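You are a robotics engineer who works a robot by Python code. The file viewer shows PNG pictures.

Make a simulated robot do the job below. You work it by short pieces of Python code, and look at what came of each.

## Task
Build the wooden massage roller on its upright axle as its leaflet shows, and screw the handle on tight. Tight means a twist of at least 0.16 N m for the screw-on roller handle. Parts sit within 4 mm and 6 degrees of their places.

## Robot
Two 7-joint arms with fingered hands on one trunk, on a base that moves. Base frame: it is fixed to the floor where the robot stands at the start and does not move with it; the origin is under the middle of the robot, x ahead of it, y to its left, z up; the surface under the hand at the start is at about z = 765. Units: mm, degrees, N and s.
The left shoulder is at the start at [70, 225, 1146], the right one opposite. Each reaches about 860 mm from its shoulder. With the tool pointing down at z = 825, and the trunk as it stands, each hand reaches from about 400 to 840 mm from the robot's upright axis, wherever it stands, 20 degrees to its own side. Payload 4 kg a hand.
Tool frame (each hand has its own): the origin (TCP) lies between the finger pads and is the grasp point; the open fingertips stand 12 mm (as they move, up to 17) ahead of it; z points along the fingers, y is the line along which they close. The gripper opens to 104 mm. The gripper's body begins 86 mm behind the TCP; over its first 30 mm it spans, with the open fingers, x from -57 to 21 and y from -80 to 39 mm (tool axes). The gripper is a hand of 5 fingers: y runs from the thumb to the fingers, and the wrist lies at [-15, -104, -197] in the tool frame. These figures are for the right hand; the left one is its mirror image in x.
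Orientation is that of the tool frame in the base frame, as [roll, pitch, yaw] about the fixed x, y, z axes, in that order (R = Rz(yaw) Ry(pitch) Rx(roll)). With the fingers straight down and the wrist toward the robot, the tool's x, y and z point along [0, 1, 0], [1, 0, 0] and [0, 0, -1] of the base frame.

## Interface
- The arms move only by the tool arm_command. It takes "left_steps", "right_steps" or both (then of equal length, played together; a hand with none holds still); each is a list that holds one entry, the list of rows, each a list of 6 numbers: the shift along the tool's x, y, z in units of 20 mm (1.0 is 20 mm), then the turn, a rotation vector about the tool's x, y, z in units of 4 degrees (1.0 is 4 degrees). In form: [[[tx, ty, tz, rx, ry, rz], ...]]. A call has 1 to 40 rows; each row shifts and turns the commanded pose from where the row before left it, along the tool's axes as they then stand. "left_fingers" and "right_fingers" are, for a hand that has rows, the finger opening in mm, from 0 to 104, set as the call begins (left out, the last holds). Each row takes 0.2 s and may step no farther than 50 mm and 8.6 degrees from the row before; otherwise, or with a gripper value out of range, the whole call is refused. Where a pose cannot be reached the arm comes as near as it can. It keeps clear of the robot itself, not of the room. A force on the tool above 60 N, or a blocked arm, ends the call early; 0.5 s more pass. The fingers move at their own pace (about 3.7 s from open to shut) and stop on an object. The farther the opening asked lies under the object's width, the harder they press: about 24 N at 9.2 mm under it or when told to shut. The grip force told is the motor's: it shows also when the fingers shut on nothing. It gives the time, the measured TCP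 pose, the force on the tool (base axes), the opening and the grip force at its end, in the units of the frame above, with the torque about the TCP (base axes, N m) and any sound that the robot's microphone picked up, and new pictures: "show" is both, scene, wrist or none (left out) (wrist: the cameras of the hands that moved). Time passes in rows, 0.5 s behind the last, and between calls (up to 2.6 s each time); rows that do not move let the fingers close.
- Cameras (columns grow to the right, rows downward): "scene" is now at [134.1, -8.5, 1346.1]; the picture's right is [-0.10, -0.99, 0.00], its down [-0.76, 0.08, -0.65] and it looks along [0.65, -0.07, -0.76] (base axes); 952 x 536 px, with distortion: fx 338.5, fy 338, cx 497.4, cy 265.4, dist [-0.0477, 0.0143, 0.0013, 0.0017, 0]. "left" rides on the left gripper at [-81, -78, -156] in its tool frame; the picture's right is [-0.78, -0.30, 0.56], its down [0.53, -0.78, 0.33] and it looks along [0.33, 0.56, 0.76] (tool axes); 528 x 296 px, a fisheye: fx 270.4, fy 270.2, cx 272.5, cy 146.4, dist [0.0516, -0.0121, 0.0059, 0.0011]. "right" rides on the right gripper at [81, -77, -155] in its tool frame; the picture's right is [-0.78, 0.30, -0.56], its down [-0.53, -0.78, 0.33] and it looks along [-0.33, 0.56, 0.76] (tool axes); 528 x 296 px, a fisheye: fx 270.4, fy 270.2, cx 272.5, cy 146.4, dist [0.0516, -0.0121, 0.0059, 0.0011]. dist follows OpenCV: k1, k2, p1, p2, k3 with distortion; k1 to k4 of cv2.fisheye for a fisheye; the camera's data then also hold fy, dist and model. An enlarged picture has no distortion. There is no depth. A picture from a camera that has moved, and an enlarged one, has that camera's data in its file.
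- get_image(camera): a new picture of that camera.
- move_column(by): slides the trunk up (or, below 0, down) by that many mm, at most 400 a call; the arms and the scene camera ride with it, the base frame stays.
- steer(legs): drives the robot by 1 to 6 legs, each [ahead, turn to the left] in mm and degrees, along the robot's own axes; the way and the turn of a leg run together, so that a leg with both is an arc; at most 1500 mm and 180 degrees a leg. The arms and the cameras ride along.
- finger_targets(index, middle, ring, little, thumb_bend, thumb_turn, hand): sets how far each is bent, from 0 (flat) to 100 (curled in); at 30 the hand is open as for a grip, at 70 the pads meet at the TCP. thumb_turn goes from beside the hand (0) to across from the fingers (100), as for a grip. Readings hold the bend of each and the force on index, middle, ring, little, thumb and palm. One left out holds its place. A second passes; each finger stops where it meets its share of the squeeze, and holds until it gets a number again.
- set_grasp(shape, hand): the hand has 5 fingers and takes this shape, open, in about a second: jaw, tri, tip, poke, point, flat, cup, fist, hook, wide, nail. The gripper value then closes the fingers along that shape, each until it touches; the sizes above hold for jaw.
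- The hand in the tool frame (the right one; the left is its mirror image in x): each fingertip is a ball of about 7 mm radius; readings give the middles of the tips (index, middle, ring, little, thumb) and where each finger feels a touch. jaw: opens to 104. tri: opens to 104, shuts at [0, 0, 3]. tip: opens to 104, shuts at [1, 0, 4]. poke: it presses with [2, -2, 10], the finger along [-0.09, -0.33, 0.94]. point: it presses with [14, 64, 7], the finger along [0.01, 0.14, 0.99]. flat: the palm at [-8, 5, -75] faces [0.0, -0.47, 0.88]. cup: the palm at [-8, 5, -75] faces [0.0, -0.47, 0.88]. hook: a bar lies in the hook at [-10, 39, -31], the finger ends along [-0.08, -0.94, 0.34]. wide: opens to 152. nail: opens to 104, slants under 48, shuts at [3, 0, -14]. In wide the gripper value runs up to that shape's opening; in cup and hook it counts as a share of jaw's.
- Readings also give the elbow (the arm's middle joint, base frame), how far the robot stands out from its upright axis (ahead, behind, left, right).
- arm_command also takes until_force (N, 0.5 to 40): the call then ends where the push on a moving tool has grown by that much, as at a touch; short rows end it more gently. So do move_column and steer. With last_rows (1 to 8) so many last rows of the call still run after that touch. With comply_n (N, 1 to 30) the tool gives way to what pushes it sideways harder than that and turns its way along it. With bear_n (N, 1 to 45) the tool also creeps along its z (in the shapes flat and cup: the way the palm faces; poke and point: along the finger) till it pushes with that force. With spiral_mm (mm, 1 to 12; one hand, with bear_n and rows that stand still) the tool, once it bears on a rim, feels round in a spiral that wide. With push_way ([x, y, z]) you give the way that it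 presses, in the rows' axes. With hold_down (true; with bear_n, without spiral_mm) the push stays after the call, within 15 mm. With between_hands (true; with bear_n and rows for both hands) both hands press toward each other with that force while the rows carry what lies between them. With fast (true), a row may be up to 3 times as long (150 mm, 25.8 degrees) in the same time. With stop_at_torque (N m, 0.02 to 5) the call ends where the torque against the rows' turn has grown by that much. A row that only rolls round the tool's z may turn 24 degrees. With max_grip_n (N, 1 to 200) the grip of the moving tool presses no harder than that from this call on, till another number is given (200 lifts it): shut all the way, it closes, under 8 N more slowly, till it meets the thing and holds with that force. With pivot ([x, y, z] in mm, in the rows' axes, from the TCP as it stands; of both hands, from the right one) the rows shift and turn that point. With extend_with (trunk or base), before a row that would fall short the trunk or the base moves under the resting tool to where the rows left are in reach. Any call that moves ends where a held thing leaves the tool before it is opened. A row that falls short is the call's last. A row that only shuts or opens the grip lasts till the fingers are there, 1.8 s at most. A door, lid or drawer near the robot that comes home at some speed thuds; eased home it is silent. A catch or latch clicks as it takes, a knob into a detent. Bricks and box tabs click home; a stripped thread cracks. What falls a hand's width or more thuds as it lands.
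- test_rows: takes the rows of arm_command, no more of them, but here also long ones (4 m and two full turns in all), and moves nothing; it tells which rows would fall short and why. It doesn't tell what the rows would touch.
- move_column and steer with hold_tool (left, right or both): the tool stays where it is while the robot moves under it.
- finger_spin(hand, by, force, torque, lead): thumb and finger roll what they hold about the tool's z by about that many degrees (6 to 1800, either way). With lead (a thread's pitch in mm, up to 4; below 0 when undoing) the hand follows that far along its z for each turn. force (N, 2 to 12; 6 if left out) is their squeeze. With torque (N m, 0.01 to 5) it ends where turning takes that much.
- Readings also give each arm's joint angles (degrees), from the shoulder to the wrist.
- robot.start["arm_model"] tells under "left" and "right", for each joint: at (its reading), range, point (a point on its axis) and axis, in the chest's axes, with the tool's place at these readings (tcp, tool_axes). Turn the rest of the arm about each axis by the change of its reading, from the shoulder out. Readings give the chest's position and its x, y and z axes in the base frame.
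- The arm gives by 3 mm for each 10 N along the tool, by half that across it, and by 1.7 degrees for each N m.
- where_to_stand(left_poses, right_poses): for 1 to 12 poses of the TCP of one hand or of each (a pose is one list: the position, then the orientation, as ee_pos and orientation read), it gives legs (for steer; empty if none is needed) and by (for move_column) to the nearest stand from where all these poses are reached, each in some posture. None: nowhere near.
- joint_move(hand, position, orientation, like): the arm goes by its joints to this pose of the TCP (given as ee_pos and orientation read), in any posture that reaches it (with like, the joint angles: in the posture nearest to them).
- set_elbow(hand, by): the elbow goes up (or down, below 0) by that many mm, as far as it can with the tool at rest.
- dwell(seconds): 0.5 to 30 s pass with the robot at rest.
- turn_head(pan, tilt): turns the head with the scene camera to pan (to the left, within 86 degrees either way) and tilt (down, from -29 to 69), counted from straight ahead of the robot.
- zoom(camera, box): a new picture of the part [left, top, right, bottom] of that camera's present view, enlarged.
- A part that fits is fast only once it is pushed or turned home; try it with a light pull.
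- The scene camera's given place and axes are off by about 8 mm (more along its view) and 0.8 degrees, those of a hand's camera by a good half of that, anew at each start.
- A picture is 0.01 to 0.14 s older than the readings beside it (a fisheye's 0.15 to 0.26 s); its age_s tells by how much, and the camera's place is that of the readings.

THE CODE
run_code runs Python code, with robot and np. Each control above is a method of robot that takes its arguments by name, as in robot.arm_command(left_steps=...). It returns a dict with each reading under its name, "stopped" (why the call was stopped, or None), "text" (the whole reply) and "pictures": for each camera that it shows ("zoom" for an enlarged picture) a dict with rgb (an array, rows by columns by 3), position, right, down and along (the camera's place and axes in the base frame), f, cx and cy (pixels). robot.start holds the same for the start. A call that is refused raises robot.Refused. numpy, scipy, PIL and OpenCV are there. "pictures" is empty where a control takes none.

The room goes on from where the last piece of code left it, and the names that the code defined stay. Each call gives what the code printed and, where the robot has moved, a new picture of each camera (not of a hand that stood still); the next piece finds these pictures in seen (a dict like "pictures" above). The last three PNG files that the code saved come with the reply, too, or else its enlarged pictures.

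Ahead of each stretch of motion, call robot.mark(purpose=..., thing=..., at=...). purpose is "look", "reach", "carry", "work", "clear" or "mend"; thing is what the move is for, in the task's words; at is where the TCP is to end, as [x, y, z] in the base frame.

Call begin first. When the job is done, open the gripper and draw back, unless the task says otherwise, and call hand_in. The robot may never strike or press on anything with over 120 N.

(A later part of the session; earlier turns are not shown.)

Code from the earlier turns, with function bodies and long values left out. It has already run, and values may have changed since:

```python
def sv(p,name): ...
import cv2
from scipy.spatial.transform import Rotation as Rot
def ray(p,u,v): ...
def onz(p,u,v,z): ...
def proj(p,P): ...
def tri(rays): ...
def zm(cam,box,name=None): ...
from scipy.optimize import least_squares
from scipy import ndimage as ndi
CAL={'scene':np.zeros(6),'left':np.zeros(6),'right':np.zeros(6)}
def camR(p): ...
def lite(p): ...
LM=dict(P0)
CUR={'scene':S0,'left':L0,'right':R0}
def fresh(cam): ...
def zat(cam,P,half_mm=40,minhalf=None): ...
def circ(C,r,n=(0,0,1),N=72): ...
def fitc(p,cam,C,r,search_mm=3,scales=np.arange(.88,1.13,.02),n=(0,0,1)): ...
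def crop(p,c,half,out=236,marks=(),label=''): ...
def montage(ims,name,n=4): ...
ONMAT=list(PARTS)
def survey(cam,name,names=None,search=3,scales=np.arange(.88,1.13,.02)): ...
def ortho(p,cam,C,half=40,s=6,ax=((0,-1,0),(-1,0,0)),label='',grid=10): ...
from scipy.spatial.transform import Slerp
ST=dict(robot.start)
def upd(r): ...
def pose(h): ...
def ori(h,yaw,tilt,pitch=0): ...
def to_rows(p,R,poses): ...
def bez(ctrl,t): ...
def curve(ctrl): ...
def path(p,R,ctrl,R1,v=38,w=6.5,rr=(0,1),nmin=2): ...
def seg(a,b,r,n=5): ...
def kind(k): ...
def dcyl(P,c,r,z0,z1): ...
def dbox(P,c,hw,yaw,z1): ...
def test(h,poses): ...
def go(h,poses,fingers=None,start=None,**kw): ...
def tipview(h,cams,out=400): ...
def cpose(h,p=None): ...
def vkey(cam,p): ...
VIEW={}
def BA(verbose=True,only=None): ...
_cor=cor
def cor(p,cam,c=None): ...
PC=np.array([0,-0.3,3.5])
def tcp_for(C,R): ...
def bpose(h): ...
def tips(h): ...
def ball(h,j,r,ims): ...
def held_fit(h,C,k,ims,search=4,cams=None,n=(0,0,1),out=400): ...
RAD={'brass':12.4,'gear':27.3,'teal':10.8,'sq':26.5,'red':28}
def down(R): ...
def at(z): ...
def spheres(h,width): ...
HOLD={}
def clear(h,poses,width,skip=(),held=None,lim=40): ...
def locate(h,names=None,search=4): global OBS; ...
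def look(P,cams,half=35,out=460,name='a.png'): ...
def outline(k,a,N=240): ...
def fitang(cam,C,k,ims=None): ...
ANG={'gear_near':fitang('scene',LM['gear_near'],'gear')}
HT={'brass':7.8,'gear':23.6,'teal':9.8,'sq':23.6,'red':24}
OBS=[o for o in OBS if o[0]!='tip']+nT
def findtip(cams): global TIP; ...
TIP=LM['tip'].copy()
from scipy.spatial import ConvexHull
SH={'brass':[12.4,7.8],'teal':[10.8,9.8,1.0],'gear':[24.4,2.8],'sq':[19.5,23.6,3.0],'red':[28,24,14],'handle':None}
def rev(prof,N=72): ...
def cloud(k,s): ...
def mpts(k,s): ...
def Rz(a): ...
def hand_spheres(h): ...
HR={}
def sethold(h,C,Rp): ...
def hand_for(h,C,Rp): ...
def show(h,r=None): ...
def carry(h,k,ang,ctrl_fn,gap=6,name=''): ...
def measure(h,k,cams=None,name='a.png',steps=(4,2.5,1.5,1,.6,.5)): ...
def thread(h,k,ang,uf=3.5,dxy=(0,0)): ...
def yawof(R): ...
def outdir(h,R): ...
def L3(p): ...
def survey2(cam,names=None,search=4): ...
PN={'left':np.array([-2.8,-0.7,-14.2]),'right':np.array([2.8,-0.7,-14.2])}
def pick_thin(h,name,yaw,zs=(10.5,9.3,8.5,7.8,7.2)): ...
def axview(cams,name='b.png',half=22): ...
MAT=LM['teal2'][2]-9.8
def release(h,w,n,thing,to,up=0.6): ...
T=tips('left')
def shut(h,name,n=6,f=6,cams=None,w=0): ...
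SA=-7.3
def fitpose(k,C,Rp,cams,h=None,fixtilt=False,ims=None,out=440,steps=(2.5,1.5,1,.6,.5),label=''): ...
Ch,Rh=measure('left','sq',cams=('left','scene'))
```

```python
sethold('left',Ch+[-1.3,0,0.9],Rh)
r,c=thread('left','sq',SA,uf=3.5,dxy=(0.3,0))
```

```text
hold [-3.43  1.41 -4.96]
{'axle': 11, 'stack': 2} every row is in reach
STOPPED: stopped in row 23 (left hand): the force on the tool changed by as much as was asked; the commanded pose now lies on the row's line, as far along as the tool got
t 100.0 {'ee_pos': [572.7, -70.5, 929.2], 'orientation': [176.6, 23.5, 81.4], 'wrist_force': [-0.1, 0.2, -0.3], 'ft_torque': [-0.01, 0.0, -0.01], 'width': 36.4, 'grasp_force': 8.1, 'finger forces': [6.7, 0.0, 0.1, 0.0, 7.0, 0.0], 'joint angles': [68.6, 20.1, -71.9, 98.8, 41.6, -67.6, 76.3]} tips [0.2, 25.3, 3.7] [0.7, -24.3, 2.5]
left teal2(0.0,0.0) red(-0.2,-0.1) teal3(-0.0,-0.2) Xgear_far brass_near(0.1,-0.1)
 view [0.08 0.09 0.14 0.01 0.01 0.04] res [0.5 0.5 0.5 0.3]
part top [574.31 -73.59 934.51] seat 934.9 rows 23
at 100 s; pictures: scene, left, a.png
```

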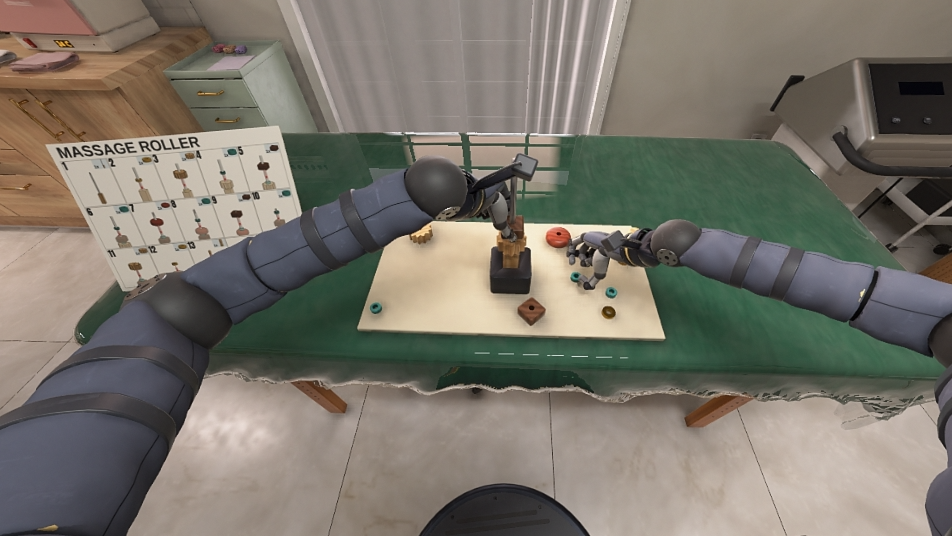

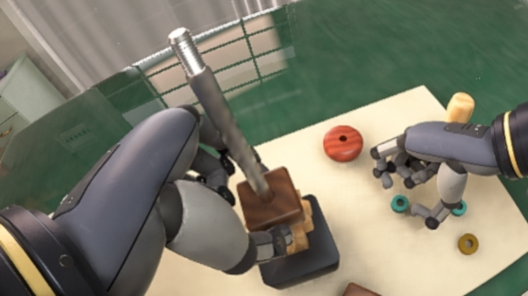

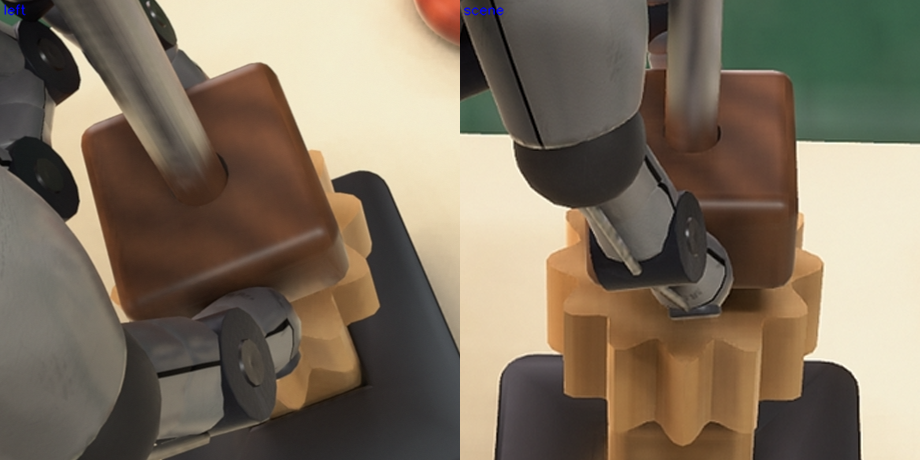

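```python
STACKTOP=935.0
st=bpose('left'); o=outdir('left',st[1])
Rg=ori('left',-15,23,0); g=np.r_[LM['teal0'][:2],MAT+8.5]-Rg.apply(PN['left']); hov=g+[0,0,22]
st=release('left',52,1,'dark square block',st[0]+o*50,up=0)
r=upd(robot.set_grasp(shape='nail',hand='left'))
pl=path(*st,[st[0]+o*60+[0,0,3],hov+[5,-30,70],hov],Rg,v=32,rr=(.2,.9))
print(len(pl),clear('left',pl[:4],75),clear('left',pl[3:],33),test('left',pl))
robot.mark(purpose='reach',thing='teal spacer',at=L3(g))
r=go('left',pl,33,start=st); show('left',r)
locate('scene');locate('right');locate('left'); BA(False,only=['tip']); findtip(['scene'])
ims=[];fitpose('sq',np.r_[TIP[:2],935],Rz(SA),('scene',),fixtilt=True,ims=ims); montage(ims,'b.png')
Rg=ori('right',10,23,0); robot.mark(purpose='reach',thing='teal spacer',at=L3(np.r_[LM['teal2'][:2],MAT+8.5]-Rg.apply(PN['right'])))
pick_thin('right','teal2',10)
```

```text
t 101.5 {'ee_pos': [572.9, -70.6, 929.3], 'orientation': [176.6, 23.5, 81.4], 'wrist_force': [-0.1, 0.4, -0.1], 'ft_torque': [0.03, 0.0, 0.02], 'width': 51.1, 'grasp_force': 0.1, 'finger forces': [0.1, 0.1, 0.0, 0.0, 0.1, 0.1], 'joint angles': [68.6, 20.1, -71.9, 98.8, 41.6, -67.5, 76.3]} tips [0.5, 32.4, 3.9] [0.0, -33.4, 3.4]
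13 {'axle': 19, 'stack': 9} {'teal0': 15} every row is in reach
t 105.2 {'ee_pos': [526.8, 199.2, 792.3], 'orientation': [179.7, 22.9, 74.8], 'wrist_force': [-0.3, 0.3, -0.3], 'ft_torque': [-0.03, -0.01, 0.01], 'width': 33.0, 'grasp_force': 0.1, 'finger forces': [0.1, 0.0, 0.0, 0.0, 0.0, 0.0], 'joint angles': [51.9, 60.5, -73.2, 103.3, 68.0, -35.1, 35.2]} tips [-1.8, 23.7, -13.9] [-2.3, -24.0, -15.3]
 view [-0.    0.01 -0.01 -0.   -0.   -0.  ] res [0.1 0.  0.1 0.1 0.1 0.1 0.1]
right teal2(0.0,-0.8) red(0.1,-0.9) sq_near(-0.5,-0.7)
 view [-0.    0.88  0.64  0.    0.01 -0.03] res [0.6 0.4 0.6]
left teal0(-1.4,1.7) gear_far(-1.7,3.5)
 view [ 1.23 -0.44 -0.64  0.42  0.07  0.07] res [0.3 1. ]
tip [ 574.06  -73.07 1063.66] +- [0.63 0.35 0.82] err [0.1 0.  0. ]
 tip scene [ 0.22 -0.37] 7.3
 tip [[ 574.16  -73.3  1063.66]]
sq  C [574.39 -73.2  937.11] lean(x,y) [0. 0.] +- [0.01 0.01] ang -7.1 offs [-0.  0.] scale% [1.07]
{'handle': 19, 'teal2': 4, 'red': 25, 'teal3': 25, 'brass_near': 30}
STOPPED: stopped in row 9 (right hand): the force on the tool changed by as much as was asked; the commanded pose now lies on the row's line, as far along as the tool got
t 107.6 {'ee_pos': [557.5, -205.1, 771.3], 'orientation': [179.8, -23.3, 100.2], 'wrist_force': [0.5, -0.5, 0.9], 'ft_torque': [-0.01, -0.01, -0.03], 'width': 33.7, 'grasp_force': 0.0, 'finger forces': [0.0, 0.0, 0.0, 0.1, 0.5, 0.1], 'joint angles': [59.1, 57.4, -84.0, 96.6, 65.5, -29.3, 42.6]} tips [2.4, 24.1, -14.1] [2.1, -24.1, -15.2]
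right teal2(-0.4,0.3) red(-0.8,1.0) sq_near(0.6,0.2) teal3(-0.5,-0.3)
 view [ 0.22 -0.31 -1.41  0.06  0.04  0.02] res [0.3 0.7 0.2 0.5]
tips over mat [8.05 8.79] mid-C [ 0.35 -0.57]
at 108 s; pictures: scene, right, left, b.png
```

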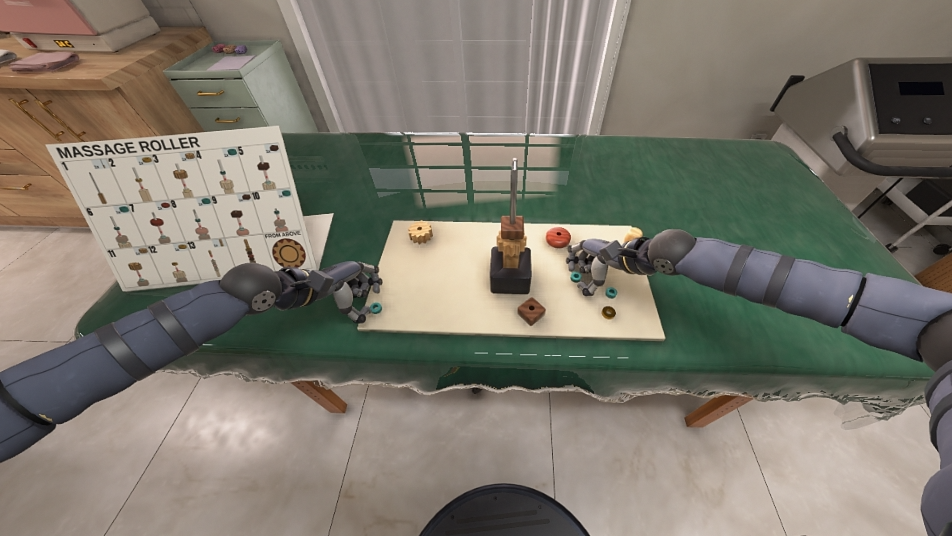

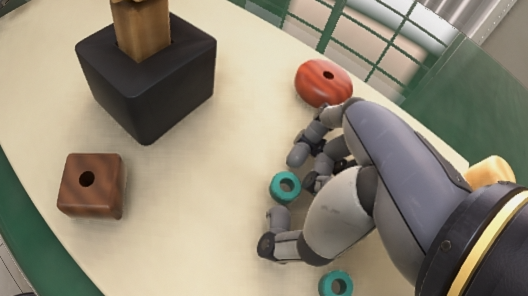

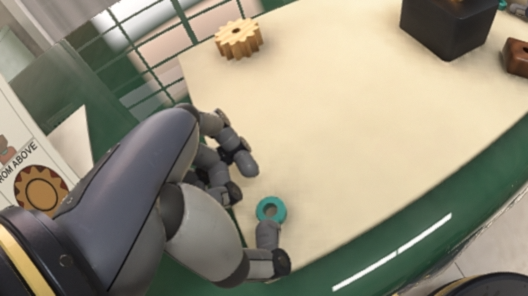

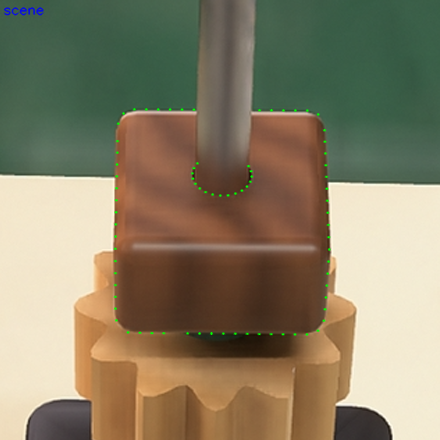

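```python
STACKTOP=936.8
shut('right','teal2',n=4)
assert 13<ST['right_width']<20 and min(ST['right_finger forces'][0],ST['right_finger forces'][4])>3
r=carry('right','teal',10,lambda s,e:[s+[0,2,80],e+[-6,-85,22],e+[0,0,22]],gap=7,name='teal spacer')
Ch,Rh=measure('right','teal',cams=('right','scene'),name='b.png')
```

```text
t 109.4 {'ee_pos': [557.5, -205.0, 771.4], 'orientation': [179.8, -23.3, 100.2], 'wrist_force': [-0.3, -0.5, 0.7], 'ft_torque': [-0.01, -0.01, -0.01], 'width': 16.4, 'grasp_force': 3.2, 'finger forces': [4.6, 0.1, 0.0, 0.0, 4.5, 0.1], 'joint angles': [59.0, 57.4, -84.0, 96.6, 65.4, -29.3, 42.6]} tips [3.9, 14.9, -13.0] [2.7, -17.8, -15.6]
right red(-0.8,0.9) sq_near(0.6,0.2) teal3(-0.5,-0.3)
 view [ 0.21 -0.33 -1.35  0.04  0.04  0.03] res [0.7 0.2 0.3]
 view [-0.   -0.   -0.03  0.   -0.   -0.  ] res [0.1 0.1 0.1 0.1 0.1 0.1]
teal  C [ 557.37 -207.56  787.27] lean(x,y) [0.99 0.19] +- [0.7  0.58] ang -0.0 offs [ 0.02 -0.03  0.    0.01] scale% [1.05 0.99]
 hold [  3.85  -0.79 -15.63]
tips [[ 572.64 -203.78  784.93]
 [ 540.8  -211.54  786.71]] moved [-0.67  0.42  0.26]
14 {'axle': 7, 'handle': 21} every row is in reach
t 112.5 {'ee_pos': [576.7, -69.4, 1064.2], 'orientation': [179.3, -23.0, 110.1], 'wrist_force': [-0.5, 0.2, 0.3], 'ft_torque': [0.01, 0.03, 0.04], 'width': 16.3, 'grasp_force': 3.1, 'finger forces': [4.2, 0.0, 0.0, 0.1, 4.3, 0.0], 'joint angles': [89.6, 41.7, -72.9, 98.7, 84.4, -63.8, 45.9]} tips [3.9, 14.9, -13.0] [2.7, -17.8, -15.6]
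right Xred teal0(0.1,1.8) gear_far(-0.8,2.4)
 view [ 0.27 -1.16 -0.38  0.11  0.01  0.04] res [0.9 1.3]
 view [-0.02  0.02 -0.02  0.   -0.   -0.  ] res [0.1 0.1 0.1 0.1 0.1 0.1]
teal  C [ 579.41  -73.57 1079.26] lean(x,y) [0.34 0.93] +- [0.73 0.67] ang 9.6 offs [-0.48 -0.78  0.14  0.04] scale% [2.95 0.39]
 hold [  1.14   0.42 -12.6 ]
 top-TIP [ 5.25 -0.27 15.6 ] bottom-TIP [ 5.19 -0.43  5.8 ]
at 113 s; pictures: scene, right, a.png, b.png
```

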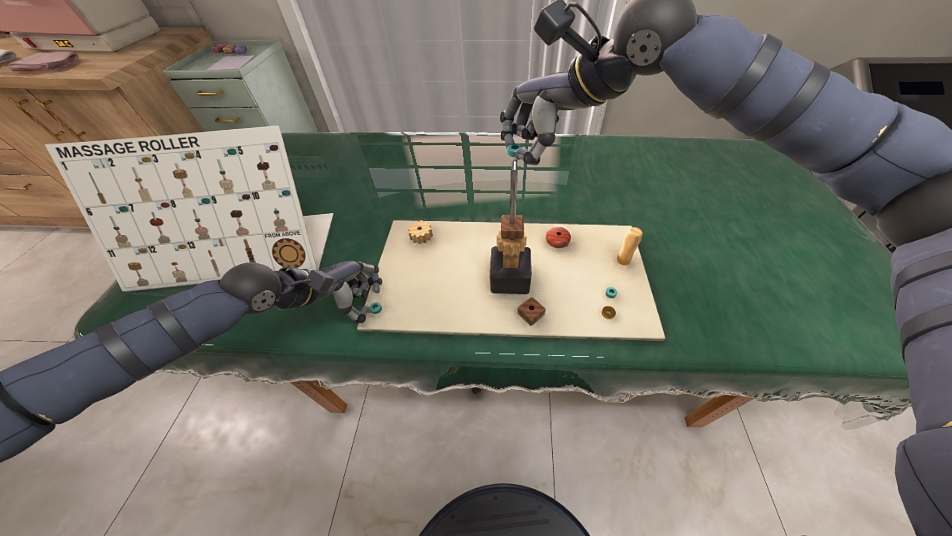

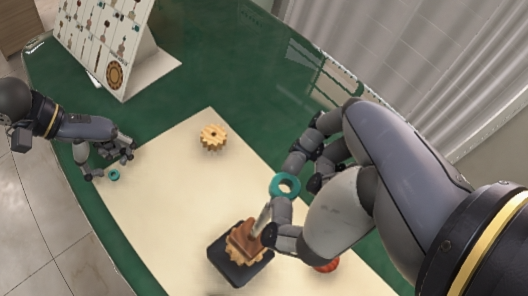

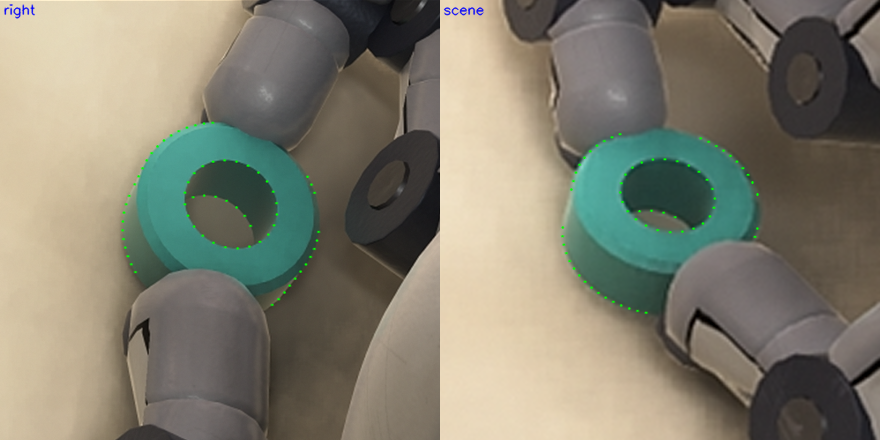

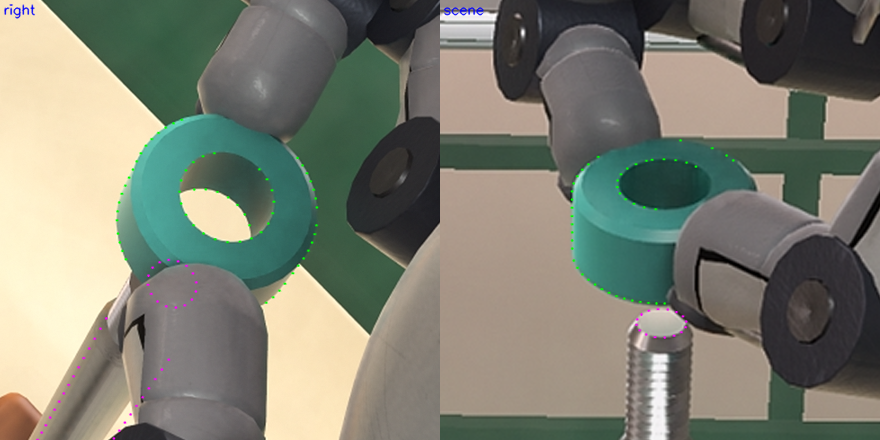

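```python
def fit1(k,C,Rp,cam,h=None,ims=None,steps=(2.5,1.5,1,.6,.5)):
    """one view, tilt fixed: returns (picture, pixel of the top's middle, depth by size, share of outline found)"""
    pp=zat(cam,C-[0,0,HT[k]/2],RAD[k]+16)
    if pp is None: return None
    q=cor(pp,cam); img=ndi.gaussian_filter(pp['rgb'].astype(float),(1,1,0)); gy,gx=[g.astype(np.float32) for g in np.gradient(img,axis=(0,1))]
    L,cl=mpts(k,SH[k]); L=[l for i,l in enumerate(L) if i!=1]; U=[];X=[];Ns=[]
    for l in L:
        A=C+Rp.apply(l)*1.011; uv=proj(q,A); t=np.roll(uv,-1,0)-np.roll(uv,1,0); U.append(uv);X.append(A);Ns.append(np.c_[t[:,1],-t[:,0]])
    if cl is not None:
        A=C+Rp.apply(cl)*1.011; uv=proj(q,A); hv=ConvexHull(uv).vertices; nx=np.roll(hv,-1); ln=np.linalg.norm(uv[nx]-uv[hv],axis=1); cs=np.r_[0,np.cumsum(ln)]
        ss=np.linspace(0,cs[-1],140,endpoint=False); e=np.searchsorted(cs,ss,'right')-1; T=((ss-cs[e])/ln[e])[:,None]; t=uv[nx[e]]-uv[hv[e]]
        U.append(uv[hv[e]]*(1-T)+uv[nx[e]]*T);X.append(A[hv[e]]*(1-T)+A[nx[e]]*T);Ns.append(np.c_[t[:,1],-t[:,0]])
    U=np.vstack(U);X=np.vstack(X)-q['position'];N=np.vstack(Ns);N/=np.linalg.norm(N,axis=1)[:,None]
    dd=np.linalg.norm(X,axis=1);X/=dd[:,None]
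    Sp=np.array([np.r_[TIP[:2],z] for z in np.arange(C[2]+6,TIP[2],4)]).reshape(-1,3); Sr=np.full(len(Sp),5.)
    if h: a,b=hand_spheres(h); Sp=np.vstack([Sp,a]);Sr=np.r_[Sr,b]
    S_=Sp-q['position']; al=X@S_.T; vis=~((((S_**2).sum(1)[None]-al**2)<(Sr+1)**2)&(al<dd[:,None]+4)).any(1)
    if vis.sum()<15: return None
    c=proj(q,C)[0]; pxmm=q['f']/((C-q['position'])@q['along']); U=U[vis]-c;N=N[vis]; x=np.zeros(3)
    for srch in steps:
        u=c+U*(1+x[2]/100)+x[:2]*pxmm; g=np.arange(-srch*pxmm,srch*pxmm,.25); pts=(u[:,None]+g[None,:,None]*N[:,None]).astype(np.float32)
        G=np.linalg.norm(cv2.remap(gx,pts[...,0],pts[...,1],1)*N[:,None,0,None]+cv2.remap(gy,pts[...,0],pts[...,1],1)*N[:,None,1,None],axis=2)
        b=G.argmax(1);m=G.max(1);ok=(m>4)&(b>0)&(b<len(g)-1);E=pts[np.arange(len(b)),b]
        f=lambda x:np.r_[(((c+U*(1+x[2]/100)+x[:2]*pxmm-E)*N).sum(1)/pxmm)[ok],x[2]*.1,x[:2]*.02]
        x=least_squares(f,x,loss='cauchy',f_scale=srch/3).x
    uv=c+x[:2]*pxmm; good=(abs(f(x)[:-3])<.25).sum()/len(vis)
    if ims is not None: ims.append(crop(pp,uv,(RAD[k]+16)*pxmm,380,marks=[(uv+U*(1+x[2]/100))[ok][::2]],label=cam))
    return lite(pp),uv,np.linalg.norm(C-q['position'])/(1+x[2]/100),good
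def axle_edges(cam,h,C,k):
    pp=zat(cam,TIP-[0,0,40],45); q=cor(pp,cam); img=ndi.gaussian_filter(pp['rgb'].astype(float),(1,1,0)); gy,gx=[g.astype(np.float32) for g in np.gradient(img,axis=(0,1))]
    s=np.cross(TIP-q['position'],[0,0,1]); s/=np.linalg.norm(s); zs=np.arange(max(STACKTOP+3,TIP[2]-90),TIP[2]-20,1.5); out=[]
    if len(zs)<4: return out
    a,b=hand_spheres(h); Sp=np.vstack([a,C-[0,0,HT[k]/2]]); Sr=np.r_[b,np.hypot(RAD[k],HT[k]/2)-1]
    for sg in(-1,1):
        A=np.array([np.r_[TIP[:2],z]+sg*4.93*s for z in zs]); X=A-q['position']; dd=np.linalg.norm(X,axis=1); X/=dd[:,None]; S_=Sp-q['position']; al=X@S_.T
        A=A[~((((S_**2).sum(1)[None]-al**2)<(Sr+.5)**2)&(al<dd[:,None])).any(1)]
        if len(A)<6: continue
        t=np.diff(proj(q,A[[0,-1]]),axis=0)[0]; N=np.array([t[1],-t[0]])/np.linalg.norm(t); ds=np.arange(-2.5,2.5,.05); sc=[]
        for d in ds:
            uv=proj(q,A+d*s).astype(np.float32); sc.append(np.sqrt(np.linalg.norm(cv2.remap(gx,uv[None,:,0],uv[None,:,1],1)[0]*N[0]+cv2.remap(gy,uv[None,:,0],uv[None,:,1],1)[0]*N[1],axis=1)).mean())
        i=int(np.argmax(sc)); print('  axle edge',sg,'%.2f mm score %.1f n %d'%(ds[i],sc[i],len(A)))
        if sc[i]>3.2 and 0<i<len(ds)-1:
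            Rq=camR(q); d=(A[[0,-1]]+ds[i]*s-q['position'])@Rq; n=np.cross(d[0],d[1]); out.append((A.mean(0),n/np.linalg.norm(n)))
    return out
TOPP=None
def note_top(k,ang,z=None):
    global TOPP
    z=z or STACKTOP; pp,uv,d,good=fit1(k,np.r_[TIP[:2],z],Rz(ang),'scene'); o,dr=ray(cor(pp,'scene'),*uv)
    ax=np.array([574.3,-73.1])+(TIP[:2]-[574.3,-73.1])*(z-800)/263
    P=o+dr*((ax-o[:2])@dr[:2])/(dr[:2]@dr[:2]); TOPP=(k,P,ang); print(' top',k,P,'good %.2f'%good); return P
def measure(h,k,name='a.png'):
    locate('scene'); locate(h); key=vkey(h,CUR[h]); p,R=bpose(h); C=p+R.apply(HOLD[h]); ims=[]
    if k in('gear','sq','red'):
        pp=zat(h,C,30); f=fitc(pp,h,C,5.48,9,[1.0])
        if f['score']>4.8: C=onz(cor(pp,h),*f['uv'],C[2])
    Cj,Rp=fitpose(k,C,R*HR[h],(h,'scene'),h,steps=(3.5,2.5,1.5,1,.6,.5))
    po,uvo,do,go_=fit1(k,C,Rp,h,h,ims); o,d=ray(cor(po,h),*uvo); sethold(h,o+d*do,Rp)
    ps,uvs,_,gs=fit1(k,Cj,Rp,'scene',h,ims); os_,ds_=ray(cor(ps,'scene'),*uvs)
    lm=[(LM[x[0]],camR(x[2]).T@ray(x[2],x[3],x[4])[1],.06) for x in {x[0]:x for x in OBS if vkey(x[1],x[2])==key}.values()]
    if TOPP:
        t=fit1(TOPP[0],TOPP[1],Rz(TOPP[2]),h,h,ims)
        if t and t[3]>.25: lm.append((TOPP[1],camR(t[0]).T@ray(t[0],*t[1])[1],.07))
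        print('  stack top good',t and round(t[3],2))
    ed=axle_edges(h,h,C,k)
    def res(v):
        q=_cor(CUR[h],h,CAL[h]+v); Rq=camR(q); p,R=cpose(h,_cor(CUR[h],h,v)); e=[v/np.array([1,1,1,.1,.1,.1])]
        e.append(np.cross(p+R.apply(HOLD[h])-os_,ds_)/0.35)
        for A,n in ed: e.append([(A-q['position'])@Rq@n/0.25])
        for P,D,s in lm: d=Rq.T@(P-q['position']); e.append((d/np.linalg.norm(d)-D)/np.radians(s))
        return np.concatenate(e)
    s=least_squares(res,np.zeros(6),loss='soft_l1',f_scale=2); VIEW[key]=s.x; print('  v',s.x,'res',np.round(res(s.x)[6:],1),'good %.2f %.2f'%(go_,gs))
    p,R=bpose(h); C=p+R.apply(HOLD[h]); Rp=R*HR[h]; montage(ims,name)
    print(' top-TIP',C-TIP,'bottom-TIP',C+Rp.apply([0,0,-HT[k]])-TIP,'hand-ee',p-pose(h)[0]); return C,Rp
HOLD['right']=np.array([3.85,-0.79,-15.63]); findtip(['scene']); STACKTOP=note_top('sq',-7.1)[2]
Ch,Rh=measure('right','teal')
```

```text
tip scene [-0.2   0.02] 6.1
 tip [[ 574.15  -73.1  1063.66]]
 top sq [574.21 -73.14 937.26] good 0.52
 view [-0.01  0.02 -0.   -0.   -0.   -0.01] res [0.1 0.1 0.  0.1 0.1 0.1]
right Xred teal0(0.4,0.1) gear_far(-0.4,0.2)
 view [ 0.24 -1.22 -0.37  0.1   0.01  0.04] res [0.9 1.2]
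teal  C [ 579.47  -73.54 1079.18] lean(x,y) [0.44 1.02] +- [0.76 0.68] ang 9.6 offs [-0.48 -0.78  0.14  0.04] scale% [3.12 0.3 ]
 hold [  3.72  -0.84 -15.66]
  stack top good 0.45
  axle edge -1 -1.05 mm score 6.1 n 47
  v [ 0.62  0.92  0.8   0.25 -0.03  0.11] res [ 0.6  2.2  0.3  1.3 -1.4 -1.1 -0.8  0.3 -1.6  0.   0.7  0.2  0. ] good 0.68 0.50
 top-TIP [ 3.39 -0.72 17.53] bottom-TIP [ 3.33 -0.87  7.73] hand-ee [ 0.98 -1.46  1.15]
at 113 s; pictures: a.png
```

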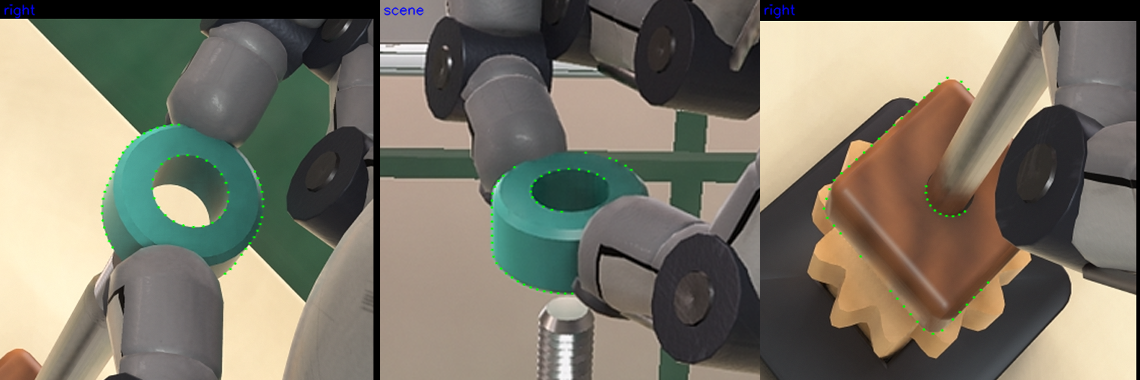

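```python
def thread(h,k,ang,uf=3.5,dxy=(0,0),drift=(0,0),lk=True):
    st=bpose(h); C=st[0]+st[1].apply(HOLD[h]); Rp=st[1]*HR[h]
    if ang is None: ex=Rp.apply([1,0,0]); ang=np.degrees(np.arctan2(ex[1],ex[0]))
    Rt=Rz(ang); xy=TIP[:2]+dxy; e=TIP[2]+HT[k]; seat=STACKTOP+HT[k]*1.011
    sl=Slerp([0,1],Rot.concatenate([Rp,Rt]))
    pl=[hand_for(h,np.r_[C[:2]*(1-t)+xy*t,C[2]*(1-t)+(e+2.5)*t],sl(t)) for t in(.5,1.)]
    zs=[z for z in e-np.array([0,3,7,11,14,17,20,24]) if z>seat+5]
    if zs[-1]>seat+9: zs+=list(np.linspace(zs[-1],seat+7,int((zs[-1]-seat-7)/20)+2)[1:])
    zs+=list(seat+np.array([4,2,.8,-.4,-1.6,-2.8]))
    pl+=[hand_for(h,np.r_[xy+np.array(drift)*(e-z)/100,z],Rt) for z in zs]
    t=test(h,pl); print(clear(h,pl,ST[h+'_width']),t); assert t.startswith('every')
    r=go(h,pl,start=st,until_force=uf); show(h,r)
    locate(h); p,R=bpose(h); c=p+R.apply(HOLD[h]); print('part top',c,'seat',seat,'rows',len(pl))
    look(c-[0,0,HT[k]],(h,'scene','left' if h=='right' else 'right'),half=45); return r,c
r,c=thread('right','teal',None,uf=3.0,dxy=(0,-0.1),drift=(0,-0.5))
```

```text
{'axle': 1, 'stack': -4} every row is in reach
STOPPED: stopped in row 21 (right hand): the force on the tool changed by as much as was asked; the commanded pose now lies on the row's line, as far along as the tool got
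t 120.3 {'ee_pos': [571.9, -68.4, 929.9], 'orientation': [178.4, -23.6, 110.7], 'wrist_force': [-0.1, -0.2, 2.1], 'ft_torque': [0.02, 0.05, 0.0], 'width': 16.4, 'grasp_force': 4.4, 'finger forces': [5.7, 0.1, 0.0, 0.0, 6.4, 0.0], 'joint angles': [76.5, 44.3, -79.6, 101.9, 72.5, -49.2, 47.0]} tips [3.9, 14.9, -13.0] [2.6, -17.5, -15.1]
right red(0.2,-0.4) teal0(-1.1,-0.3) gear_far(-0.5,-0.5)
 view [ 0.    0.4   0.72 -0.02  0.04  0.05] res [0.6 0.8 0.3]
part top [572.49 -73.44 947.04] seat 947.166078403579 rows 21
at 120 s; pictures: scene, right, a.png
```

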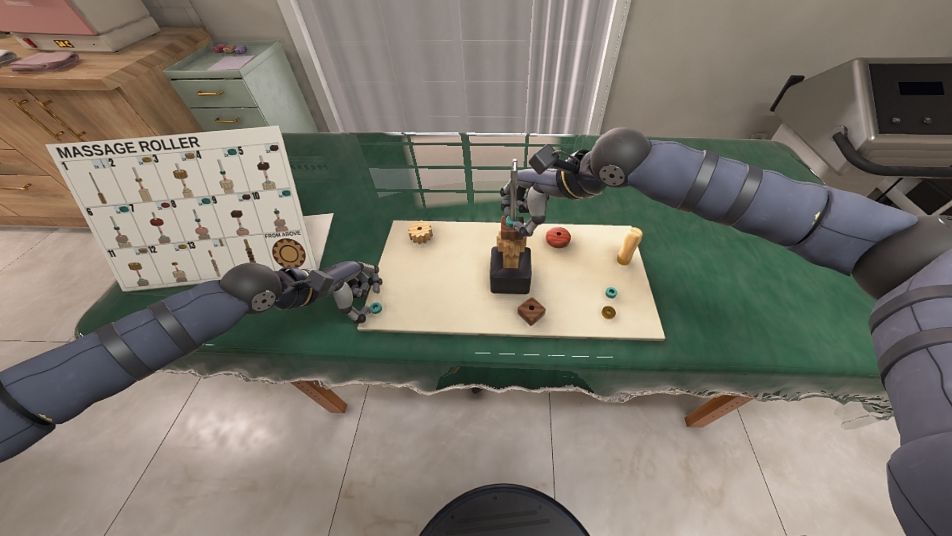

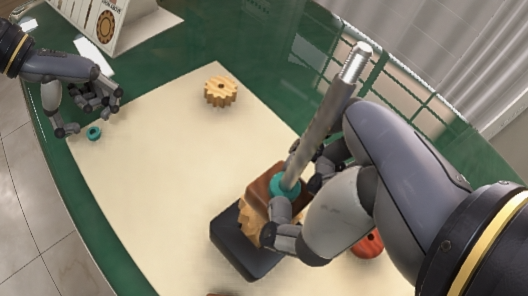

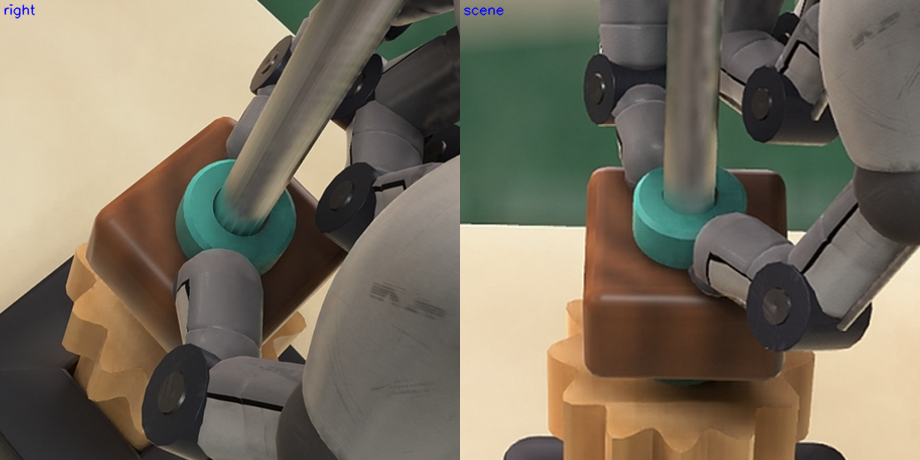

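```python
st=bpose('right'); o=outdir('right',st[1])
Rg=ori('right',15,23,-0.6); g=LM['red']-[0,0,11.3]-Rg.apply(PC); hov=g+[0,0,45]
s2=(st[0]+[0,0,1.2],st[1]); pl=path(*s2,[s2[0]+o*18+[0,0,14],np.r_[hov[:2]+[-15,15],s2[0][2]+8],hov],Rg,v=30,rr=(.2,.9))
c1=clear('right',pl[3:],90); t=test('right',pl); print(len(pl),clear('right',pl[1:4],50),c1,t); assert min(c1.values())>10 and t.startswith('every')
st=release('right',33,2,'teal spacer',st[0]+o*40+[0,0,10],up=1.2)
robot.mark(purpose='reach',thing='red disc',at=L3(g))
r=go('right',pl,90,start=st); show('right',r)
r=upd(robot.set_grasp(shape='tip',hand='right'))
locate('scene'); findtip(['scene']); STACKTOP=note_top('teal',0,947.2)[2]; locate('right')
st=bpose('right'); pl=path(*st,[g+[0,0,20],g],Rg,v=11); c1=clear('right',pl,80,skip=['red']); print(len(pl),c1,test('right',pl)); assert min(list(c1.values())+[99])>10
r=go('right',pl,68,start=st); show('right',r)
locate('right'); T=tips('right'); print(T,T.mean(0)-LM['red'])
fresh('scene'); ims,ps=tipview('right',['right','scene'],440); montage(ims,'b.png')
```

```text
10 {'axle': 26, 'stack': 12} {} every row is in reach
Traceback (most recent call last):
  File "code58", line 5, in <module>
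    c1=clear('right',pl[3:],90); t=test('right',pl); print(len(pl),clear('right',pl[1:4],50),c1,t); assert min(c1.values())>10 and t.startswith('every')
                                                                                                           ~~~^^^^^^^^^^^^^
ValueError: min() iterable argument is empty
at 120 s; pictures: scene
```

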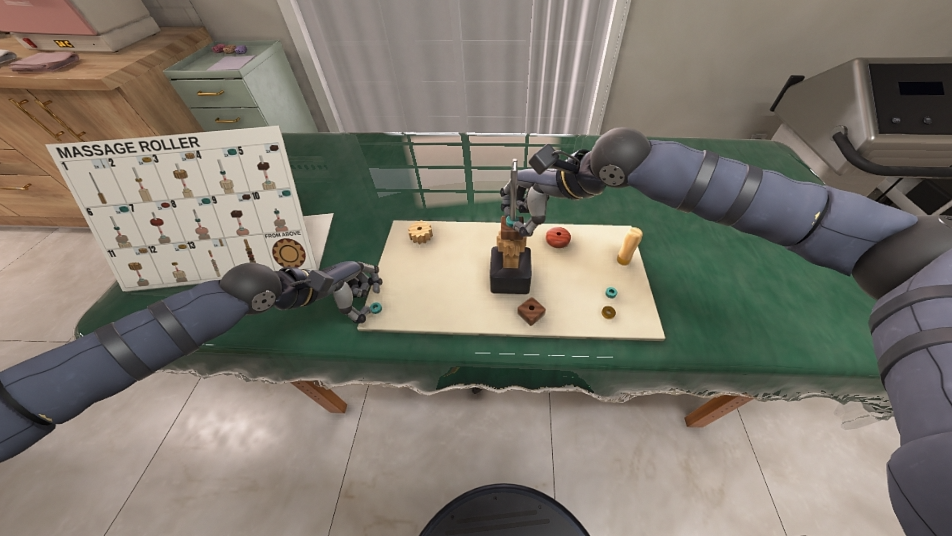

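```python
def mn(c): return min(list(c.values())+[99])
assert t.startswith('every')
st=release('right',33,2,'teal spacer',st[0]+o*40+[0,0,10],up=1.2)
robot.mark(purpose='reach',thing='red disc',at=L3(g))
r=go('right',pl,90,start=st); show('right',r)
r=upd(robot.set_grasp(shape='tip',hand='right'))
locate('scene'); findtip(['scene']); STACKTOP=note_top('teal',0,947.2)[2]; locate('right')
st=bpose('right'); pl=path(*st,[g+[0,0,20],g],Rg,v=11); c1=clear('right',pl,80,skip=['red']); print(len(pl),c1,test('right',pl)); assert mn(c1)>10
r=go('right',pl,68,start=st); show('right',r)
locate('right'); T=tips('right'); print(T,T.mean(0)-LM['red'])
fresh('scene'); ims,ps=tipview('right',['right','scene'],440); montage(ims,'b.png')
```

```text
t 121.2 {'ee_pos': [572.0, -68.3, 930.2], 'orientation': [178.4, -23.6, 110.7], 'wrist_force': [0.3, 0.1, 1.9], 'ft_torque': [-0.04, -0.03, 0.0], 'width': 32.9, 'grasp_force': 0.1, 'finger forces': [0.3, 0.0, 0.0, 0.0, 0.8, 0.0], 'joint angles': [76.5, 44.3, -79.6, 101.9, 72.5, -49.2, 47.0]} tips [2.1, 23.0, -13.0] [1.6, -24.7, -15.2]
t 123.6 {'ee_pos': [669.1, -194.3, 836.0], 'orientation': [179.2, -23.2, 105.7], 'wrist_force': [-0.2, 0.0, 0.1], 'ft_torque': [0.04, -0.01, 0.01], 'width': 91.2, 'grasp_force': 0.0, 'finger forces': [0.1, 0.0, 0.1, 0.0, 0.0, 0.0], 'joint angles': [67.7, 42.7, -76.5, 71.1, 91.0, -41.8, 11.8]} tips [0.3, 51.4, 3.5] [1.2, -53.5, 3.8]
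 view [-0.    0.03 -0.01 -0.   -0.   -0.01] res [0.2 0.1 0.  0.  0.1 0.1]
 tip scene [0.17 0.09] 7.3
 tip [[ 573.98  -73.25 1063.66]]
 top teal [574.17 -72.85 946.72] good 0.72
right red(0.5,0.6) gear_far(-0.2,0.8)
 view [-0.38 -0.5   0.21  0.02  0.01  0.1 ] res [0.4 0.6]
7 {'handle': 18} every row is in reach
t 126.2 {'ee_pos': [668.8, -192.7, 794.3], 'orientation': [179.2, -23.1, 105.3], 'wrist_force': [-0.2, 0.2, -0.2], 'ft_torque': [0.01, -0.02, 0.01], 'width': 69.5, 'grasp_force': 0.1, 'finger forces': [0.0, 0.0, 0.0, 0.1, 0.0, 0.0], 'joint angles': [63.6, 40.5, -76.0, 67.2, 90.9, -38.3, 8.7]} tips [-0.1, 40.8, 4.4] [-0.2, -42.2, 2.7]
right red(0.5,0.2)
 view [-0.46 -0.19  0.04  0.01 -0.02  0.  ] res [0.1]
[[ 709.1  -182.01  789.73]
 [ 629.05 -204.02  790.28]] [  0.69   0.92 -10.98]
at 126 s; pictures: scene, right, b.png
```

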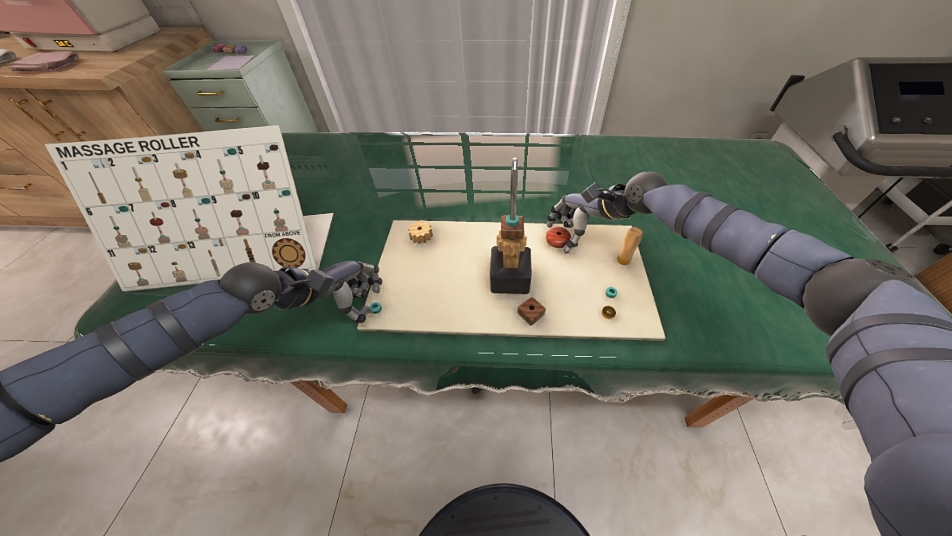

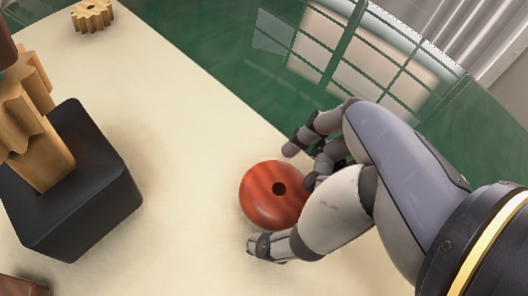

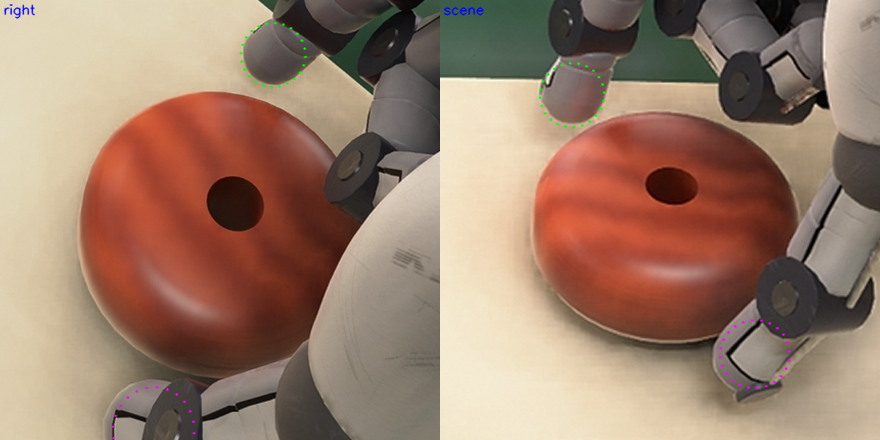

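```python
shut('right','red',n=3,f=8,w=49)
assert 50<ST['right_width']<58 and min(ST['right_finger forces'][0],ST['right_finger forces'][4])>3.5
r=carry('right','red',5,lambda s,e:[s+[0,0,90],e+[50,-85,24],e+[0,0,22]],gap=7,name='red disc')
Ch,Rh=measure('right','red',name='b.png')
```

```text
t 127.9 {'ee_pos': [668.8, -192.8, 794.3], 'orientation': [179.2, -23.1, 105.3], 'wrist_force': [0.2, -0.2, 0.1], 'ft_torque': [-0.01, 0.03, 0.02], 'width': 50.8, 'grasp_force': 4.3, 'finger forces': [4.8, 0.0, 0.1, 0.0, 4.7, 0.0], 'joint angles': [63.6, 40.5, -76.0, 67.3, 90.9, -38.2, 8.8]} tips [0.1, 31.5, 3.8] [0.1, -33.9, 2.7]
right 
 view [ 0.   -0.03  0.09  0.    0.   -0.01] res [0.  0.1 0.1 0.2 0.1]
red  C [ 670.65 -194.79  800.18] lean(x,y) [ 0.26 -0.42] +- [0.35 0.33] ang 0.0 offs [-0.02 -0.1   0.01  0.01] scale% [ 0.49 -0.23]
 hold [ 2.46  0.52 -6.44]
tips [[ 700.24 -185.06  790.19]
 [ 637.12 -202.21  790.43]] moved [ 2.25 -0.85 -0.81]
14 {'axle': 7} every row is in reach
t 131.2 {'ee_pos': [569.8, -72.0, 1087.2], 'orientation': [179.0, -22.8, 110.4], 'wrist_force': [0.3, 0.3, 0.1], 'ft_torque': [0.01, 0.02, 0.03], 'width': 50.2, 'grasp_force': 4.3, 'finger forces': [5.6, 0.0, 0.0, 0.0, 5.7, 0.0], 'joint angles': [92.4, 42.2, -73.2, 99.1, 86.4, -65.3, 46.0]} tips [0.1, 31.5, 3.8] [0.3, -32.8, 2.8]
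 view [ 0.03  0.02  0.   -0.    0.   -0.  ] res [0.  0.1 0.1 0.  0.1]
right teal0(-1.5,0.5) gear_far(-1.3,0.5)
 view [ 0.46 -0.23  0.27  0.03  0.08  0.01] res [0.4 0.1]
red  C [ 571.58  -73.39 1095.44] lean(x,y) [ 0.92 -0.37] +- [0.34 0.33] ang 5.0 offs [ 0.01 -0.   -0.    0.  ] scale% [1.26 0.52]
 hold [ 2.93  0.18 -7.08]
  stack top good 0.29
  v [ 0.36 -0.05  0.08  0.02  0.09  0.03] res [ 0.2 -0.   0.4  0.3 -0.4  0.3  0.1 -0.4  0.   0.2  1.  -0.3] good 0.61 0.62
 top-TIP [-2.71 -0.24 31.9 ] bottom-TIP [-3.1  -0.08  8.3 ] hand-ee [ 1.42 -1.47  0.69]
at 131 s; pictures: scene, right, a.png, b.png
```

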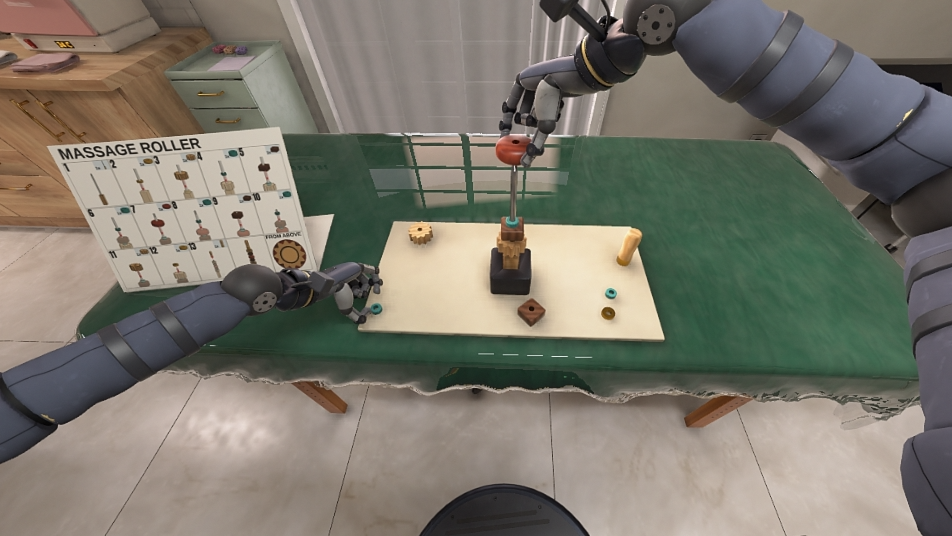

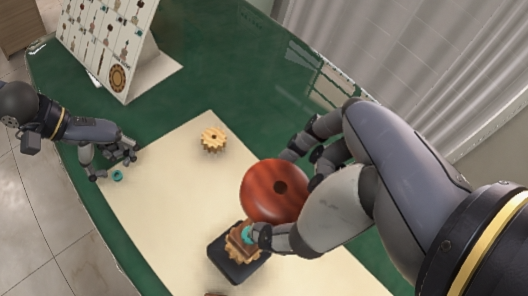

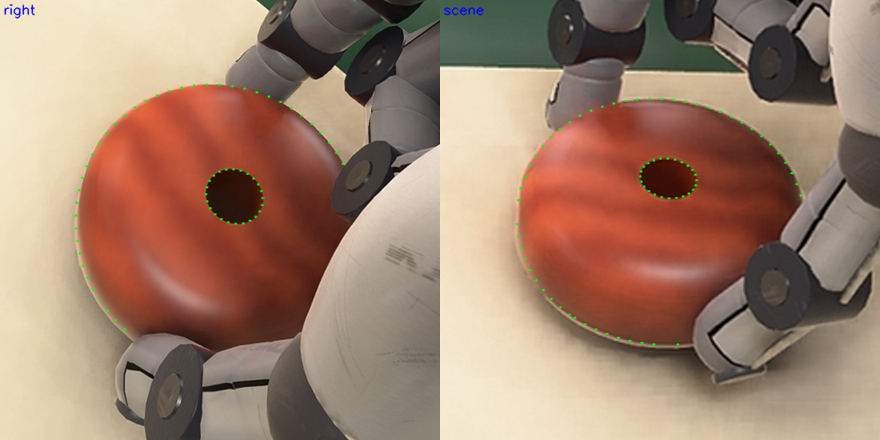

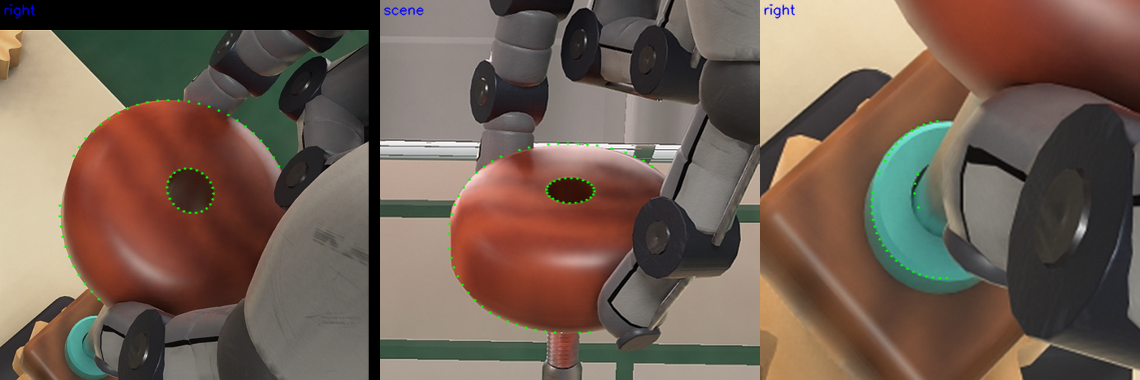

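```python
print(ST['chest position'])
r,c=thread('right','red',None,uf=3.0,dxy=(0.3,0),drift=(0,-0.3))
```

```text
[-0.1, -0.0, 1149.4]
{'axle': 11, 'stack': 1} every row is in reach
STOPPED: stopped in row 21 (right hand): the force on the tool changed by as much as was asked; the commanded pose now lies on the row's line, as far along as the tool got
t 138.6 {'ee_pos': [575.2, -72.7, 961.8], 'orientation': [178.2, -21.9, 110.8], 'wrist_force': [-1.4, 0.7, 1.5], 'ft_torque': [-0.01, 0.01, 0.0], 'width': 50.4, 'grasp_force': 5.7, 'finger forces': [5.9, 0.0, 0.0, 0.0, 6.4, 0.0], 'joint angles': [81.7, 44.3, -80.4, 102.3, 74.8, -52.3, 47.4]} tips [0.1, 31.5, 3.8] [0.3, -32.8, 2.8]
right teal0(-0.3,0.9) gear_far(0.2,0.9)
 view [-0.12 -0.62  0.35  0.05  0.    0.02] res [0.7 0.6]
part top [575.67 -73.96 970.58] seat 970.5781831915672 rows 21
at 139 s; pictures: scene, right, a.png
```

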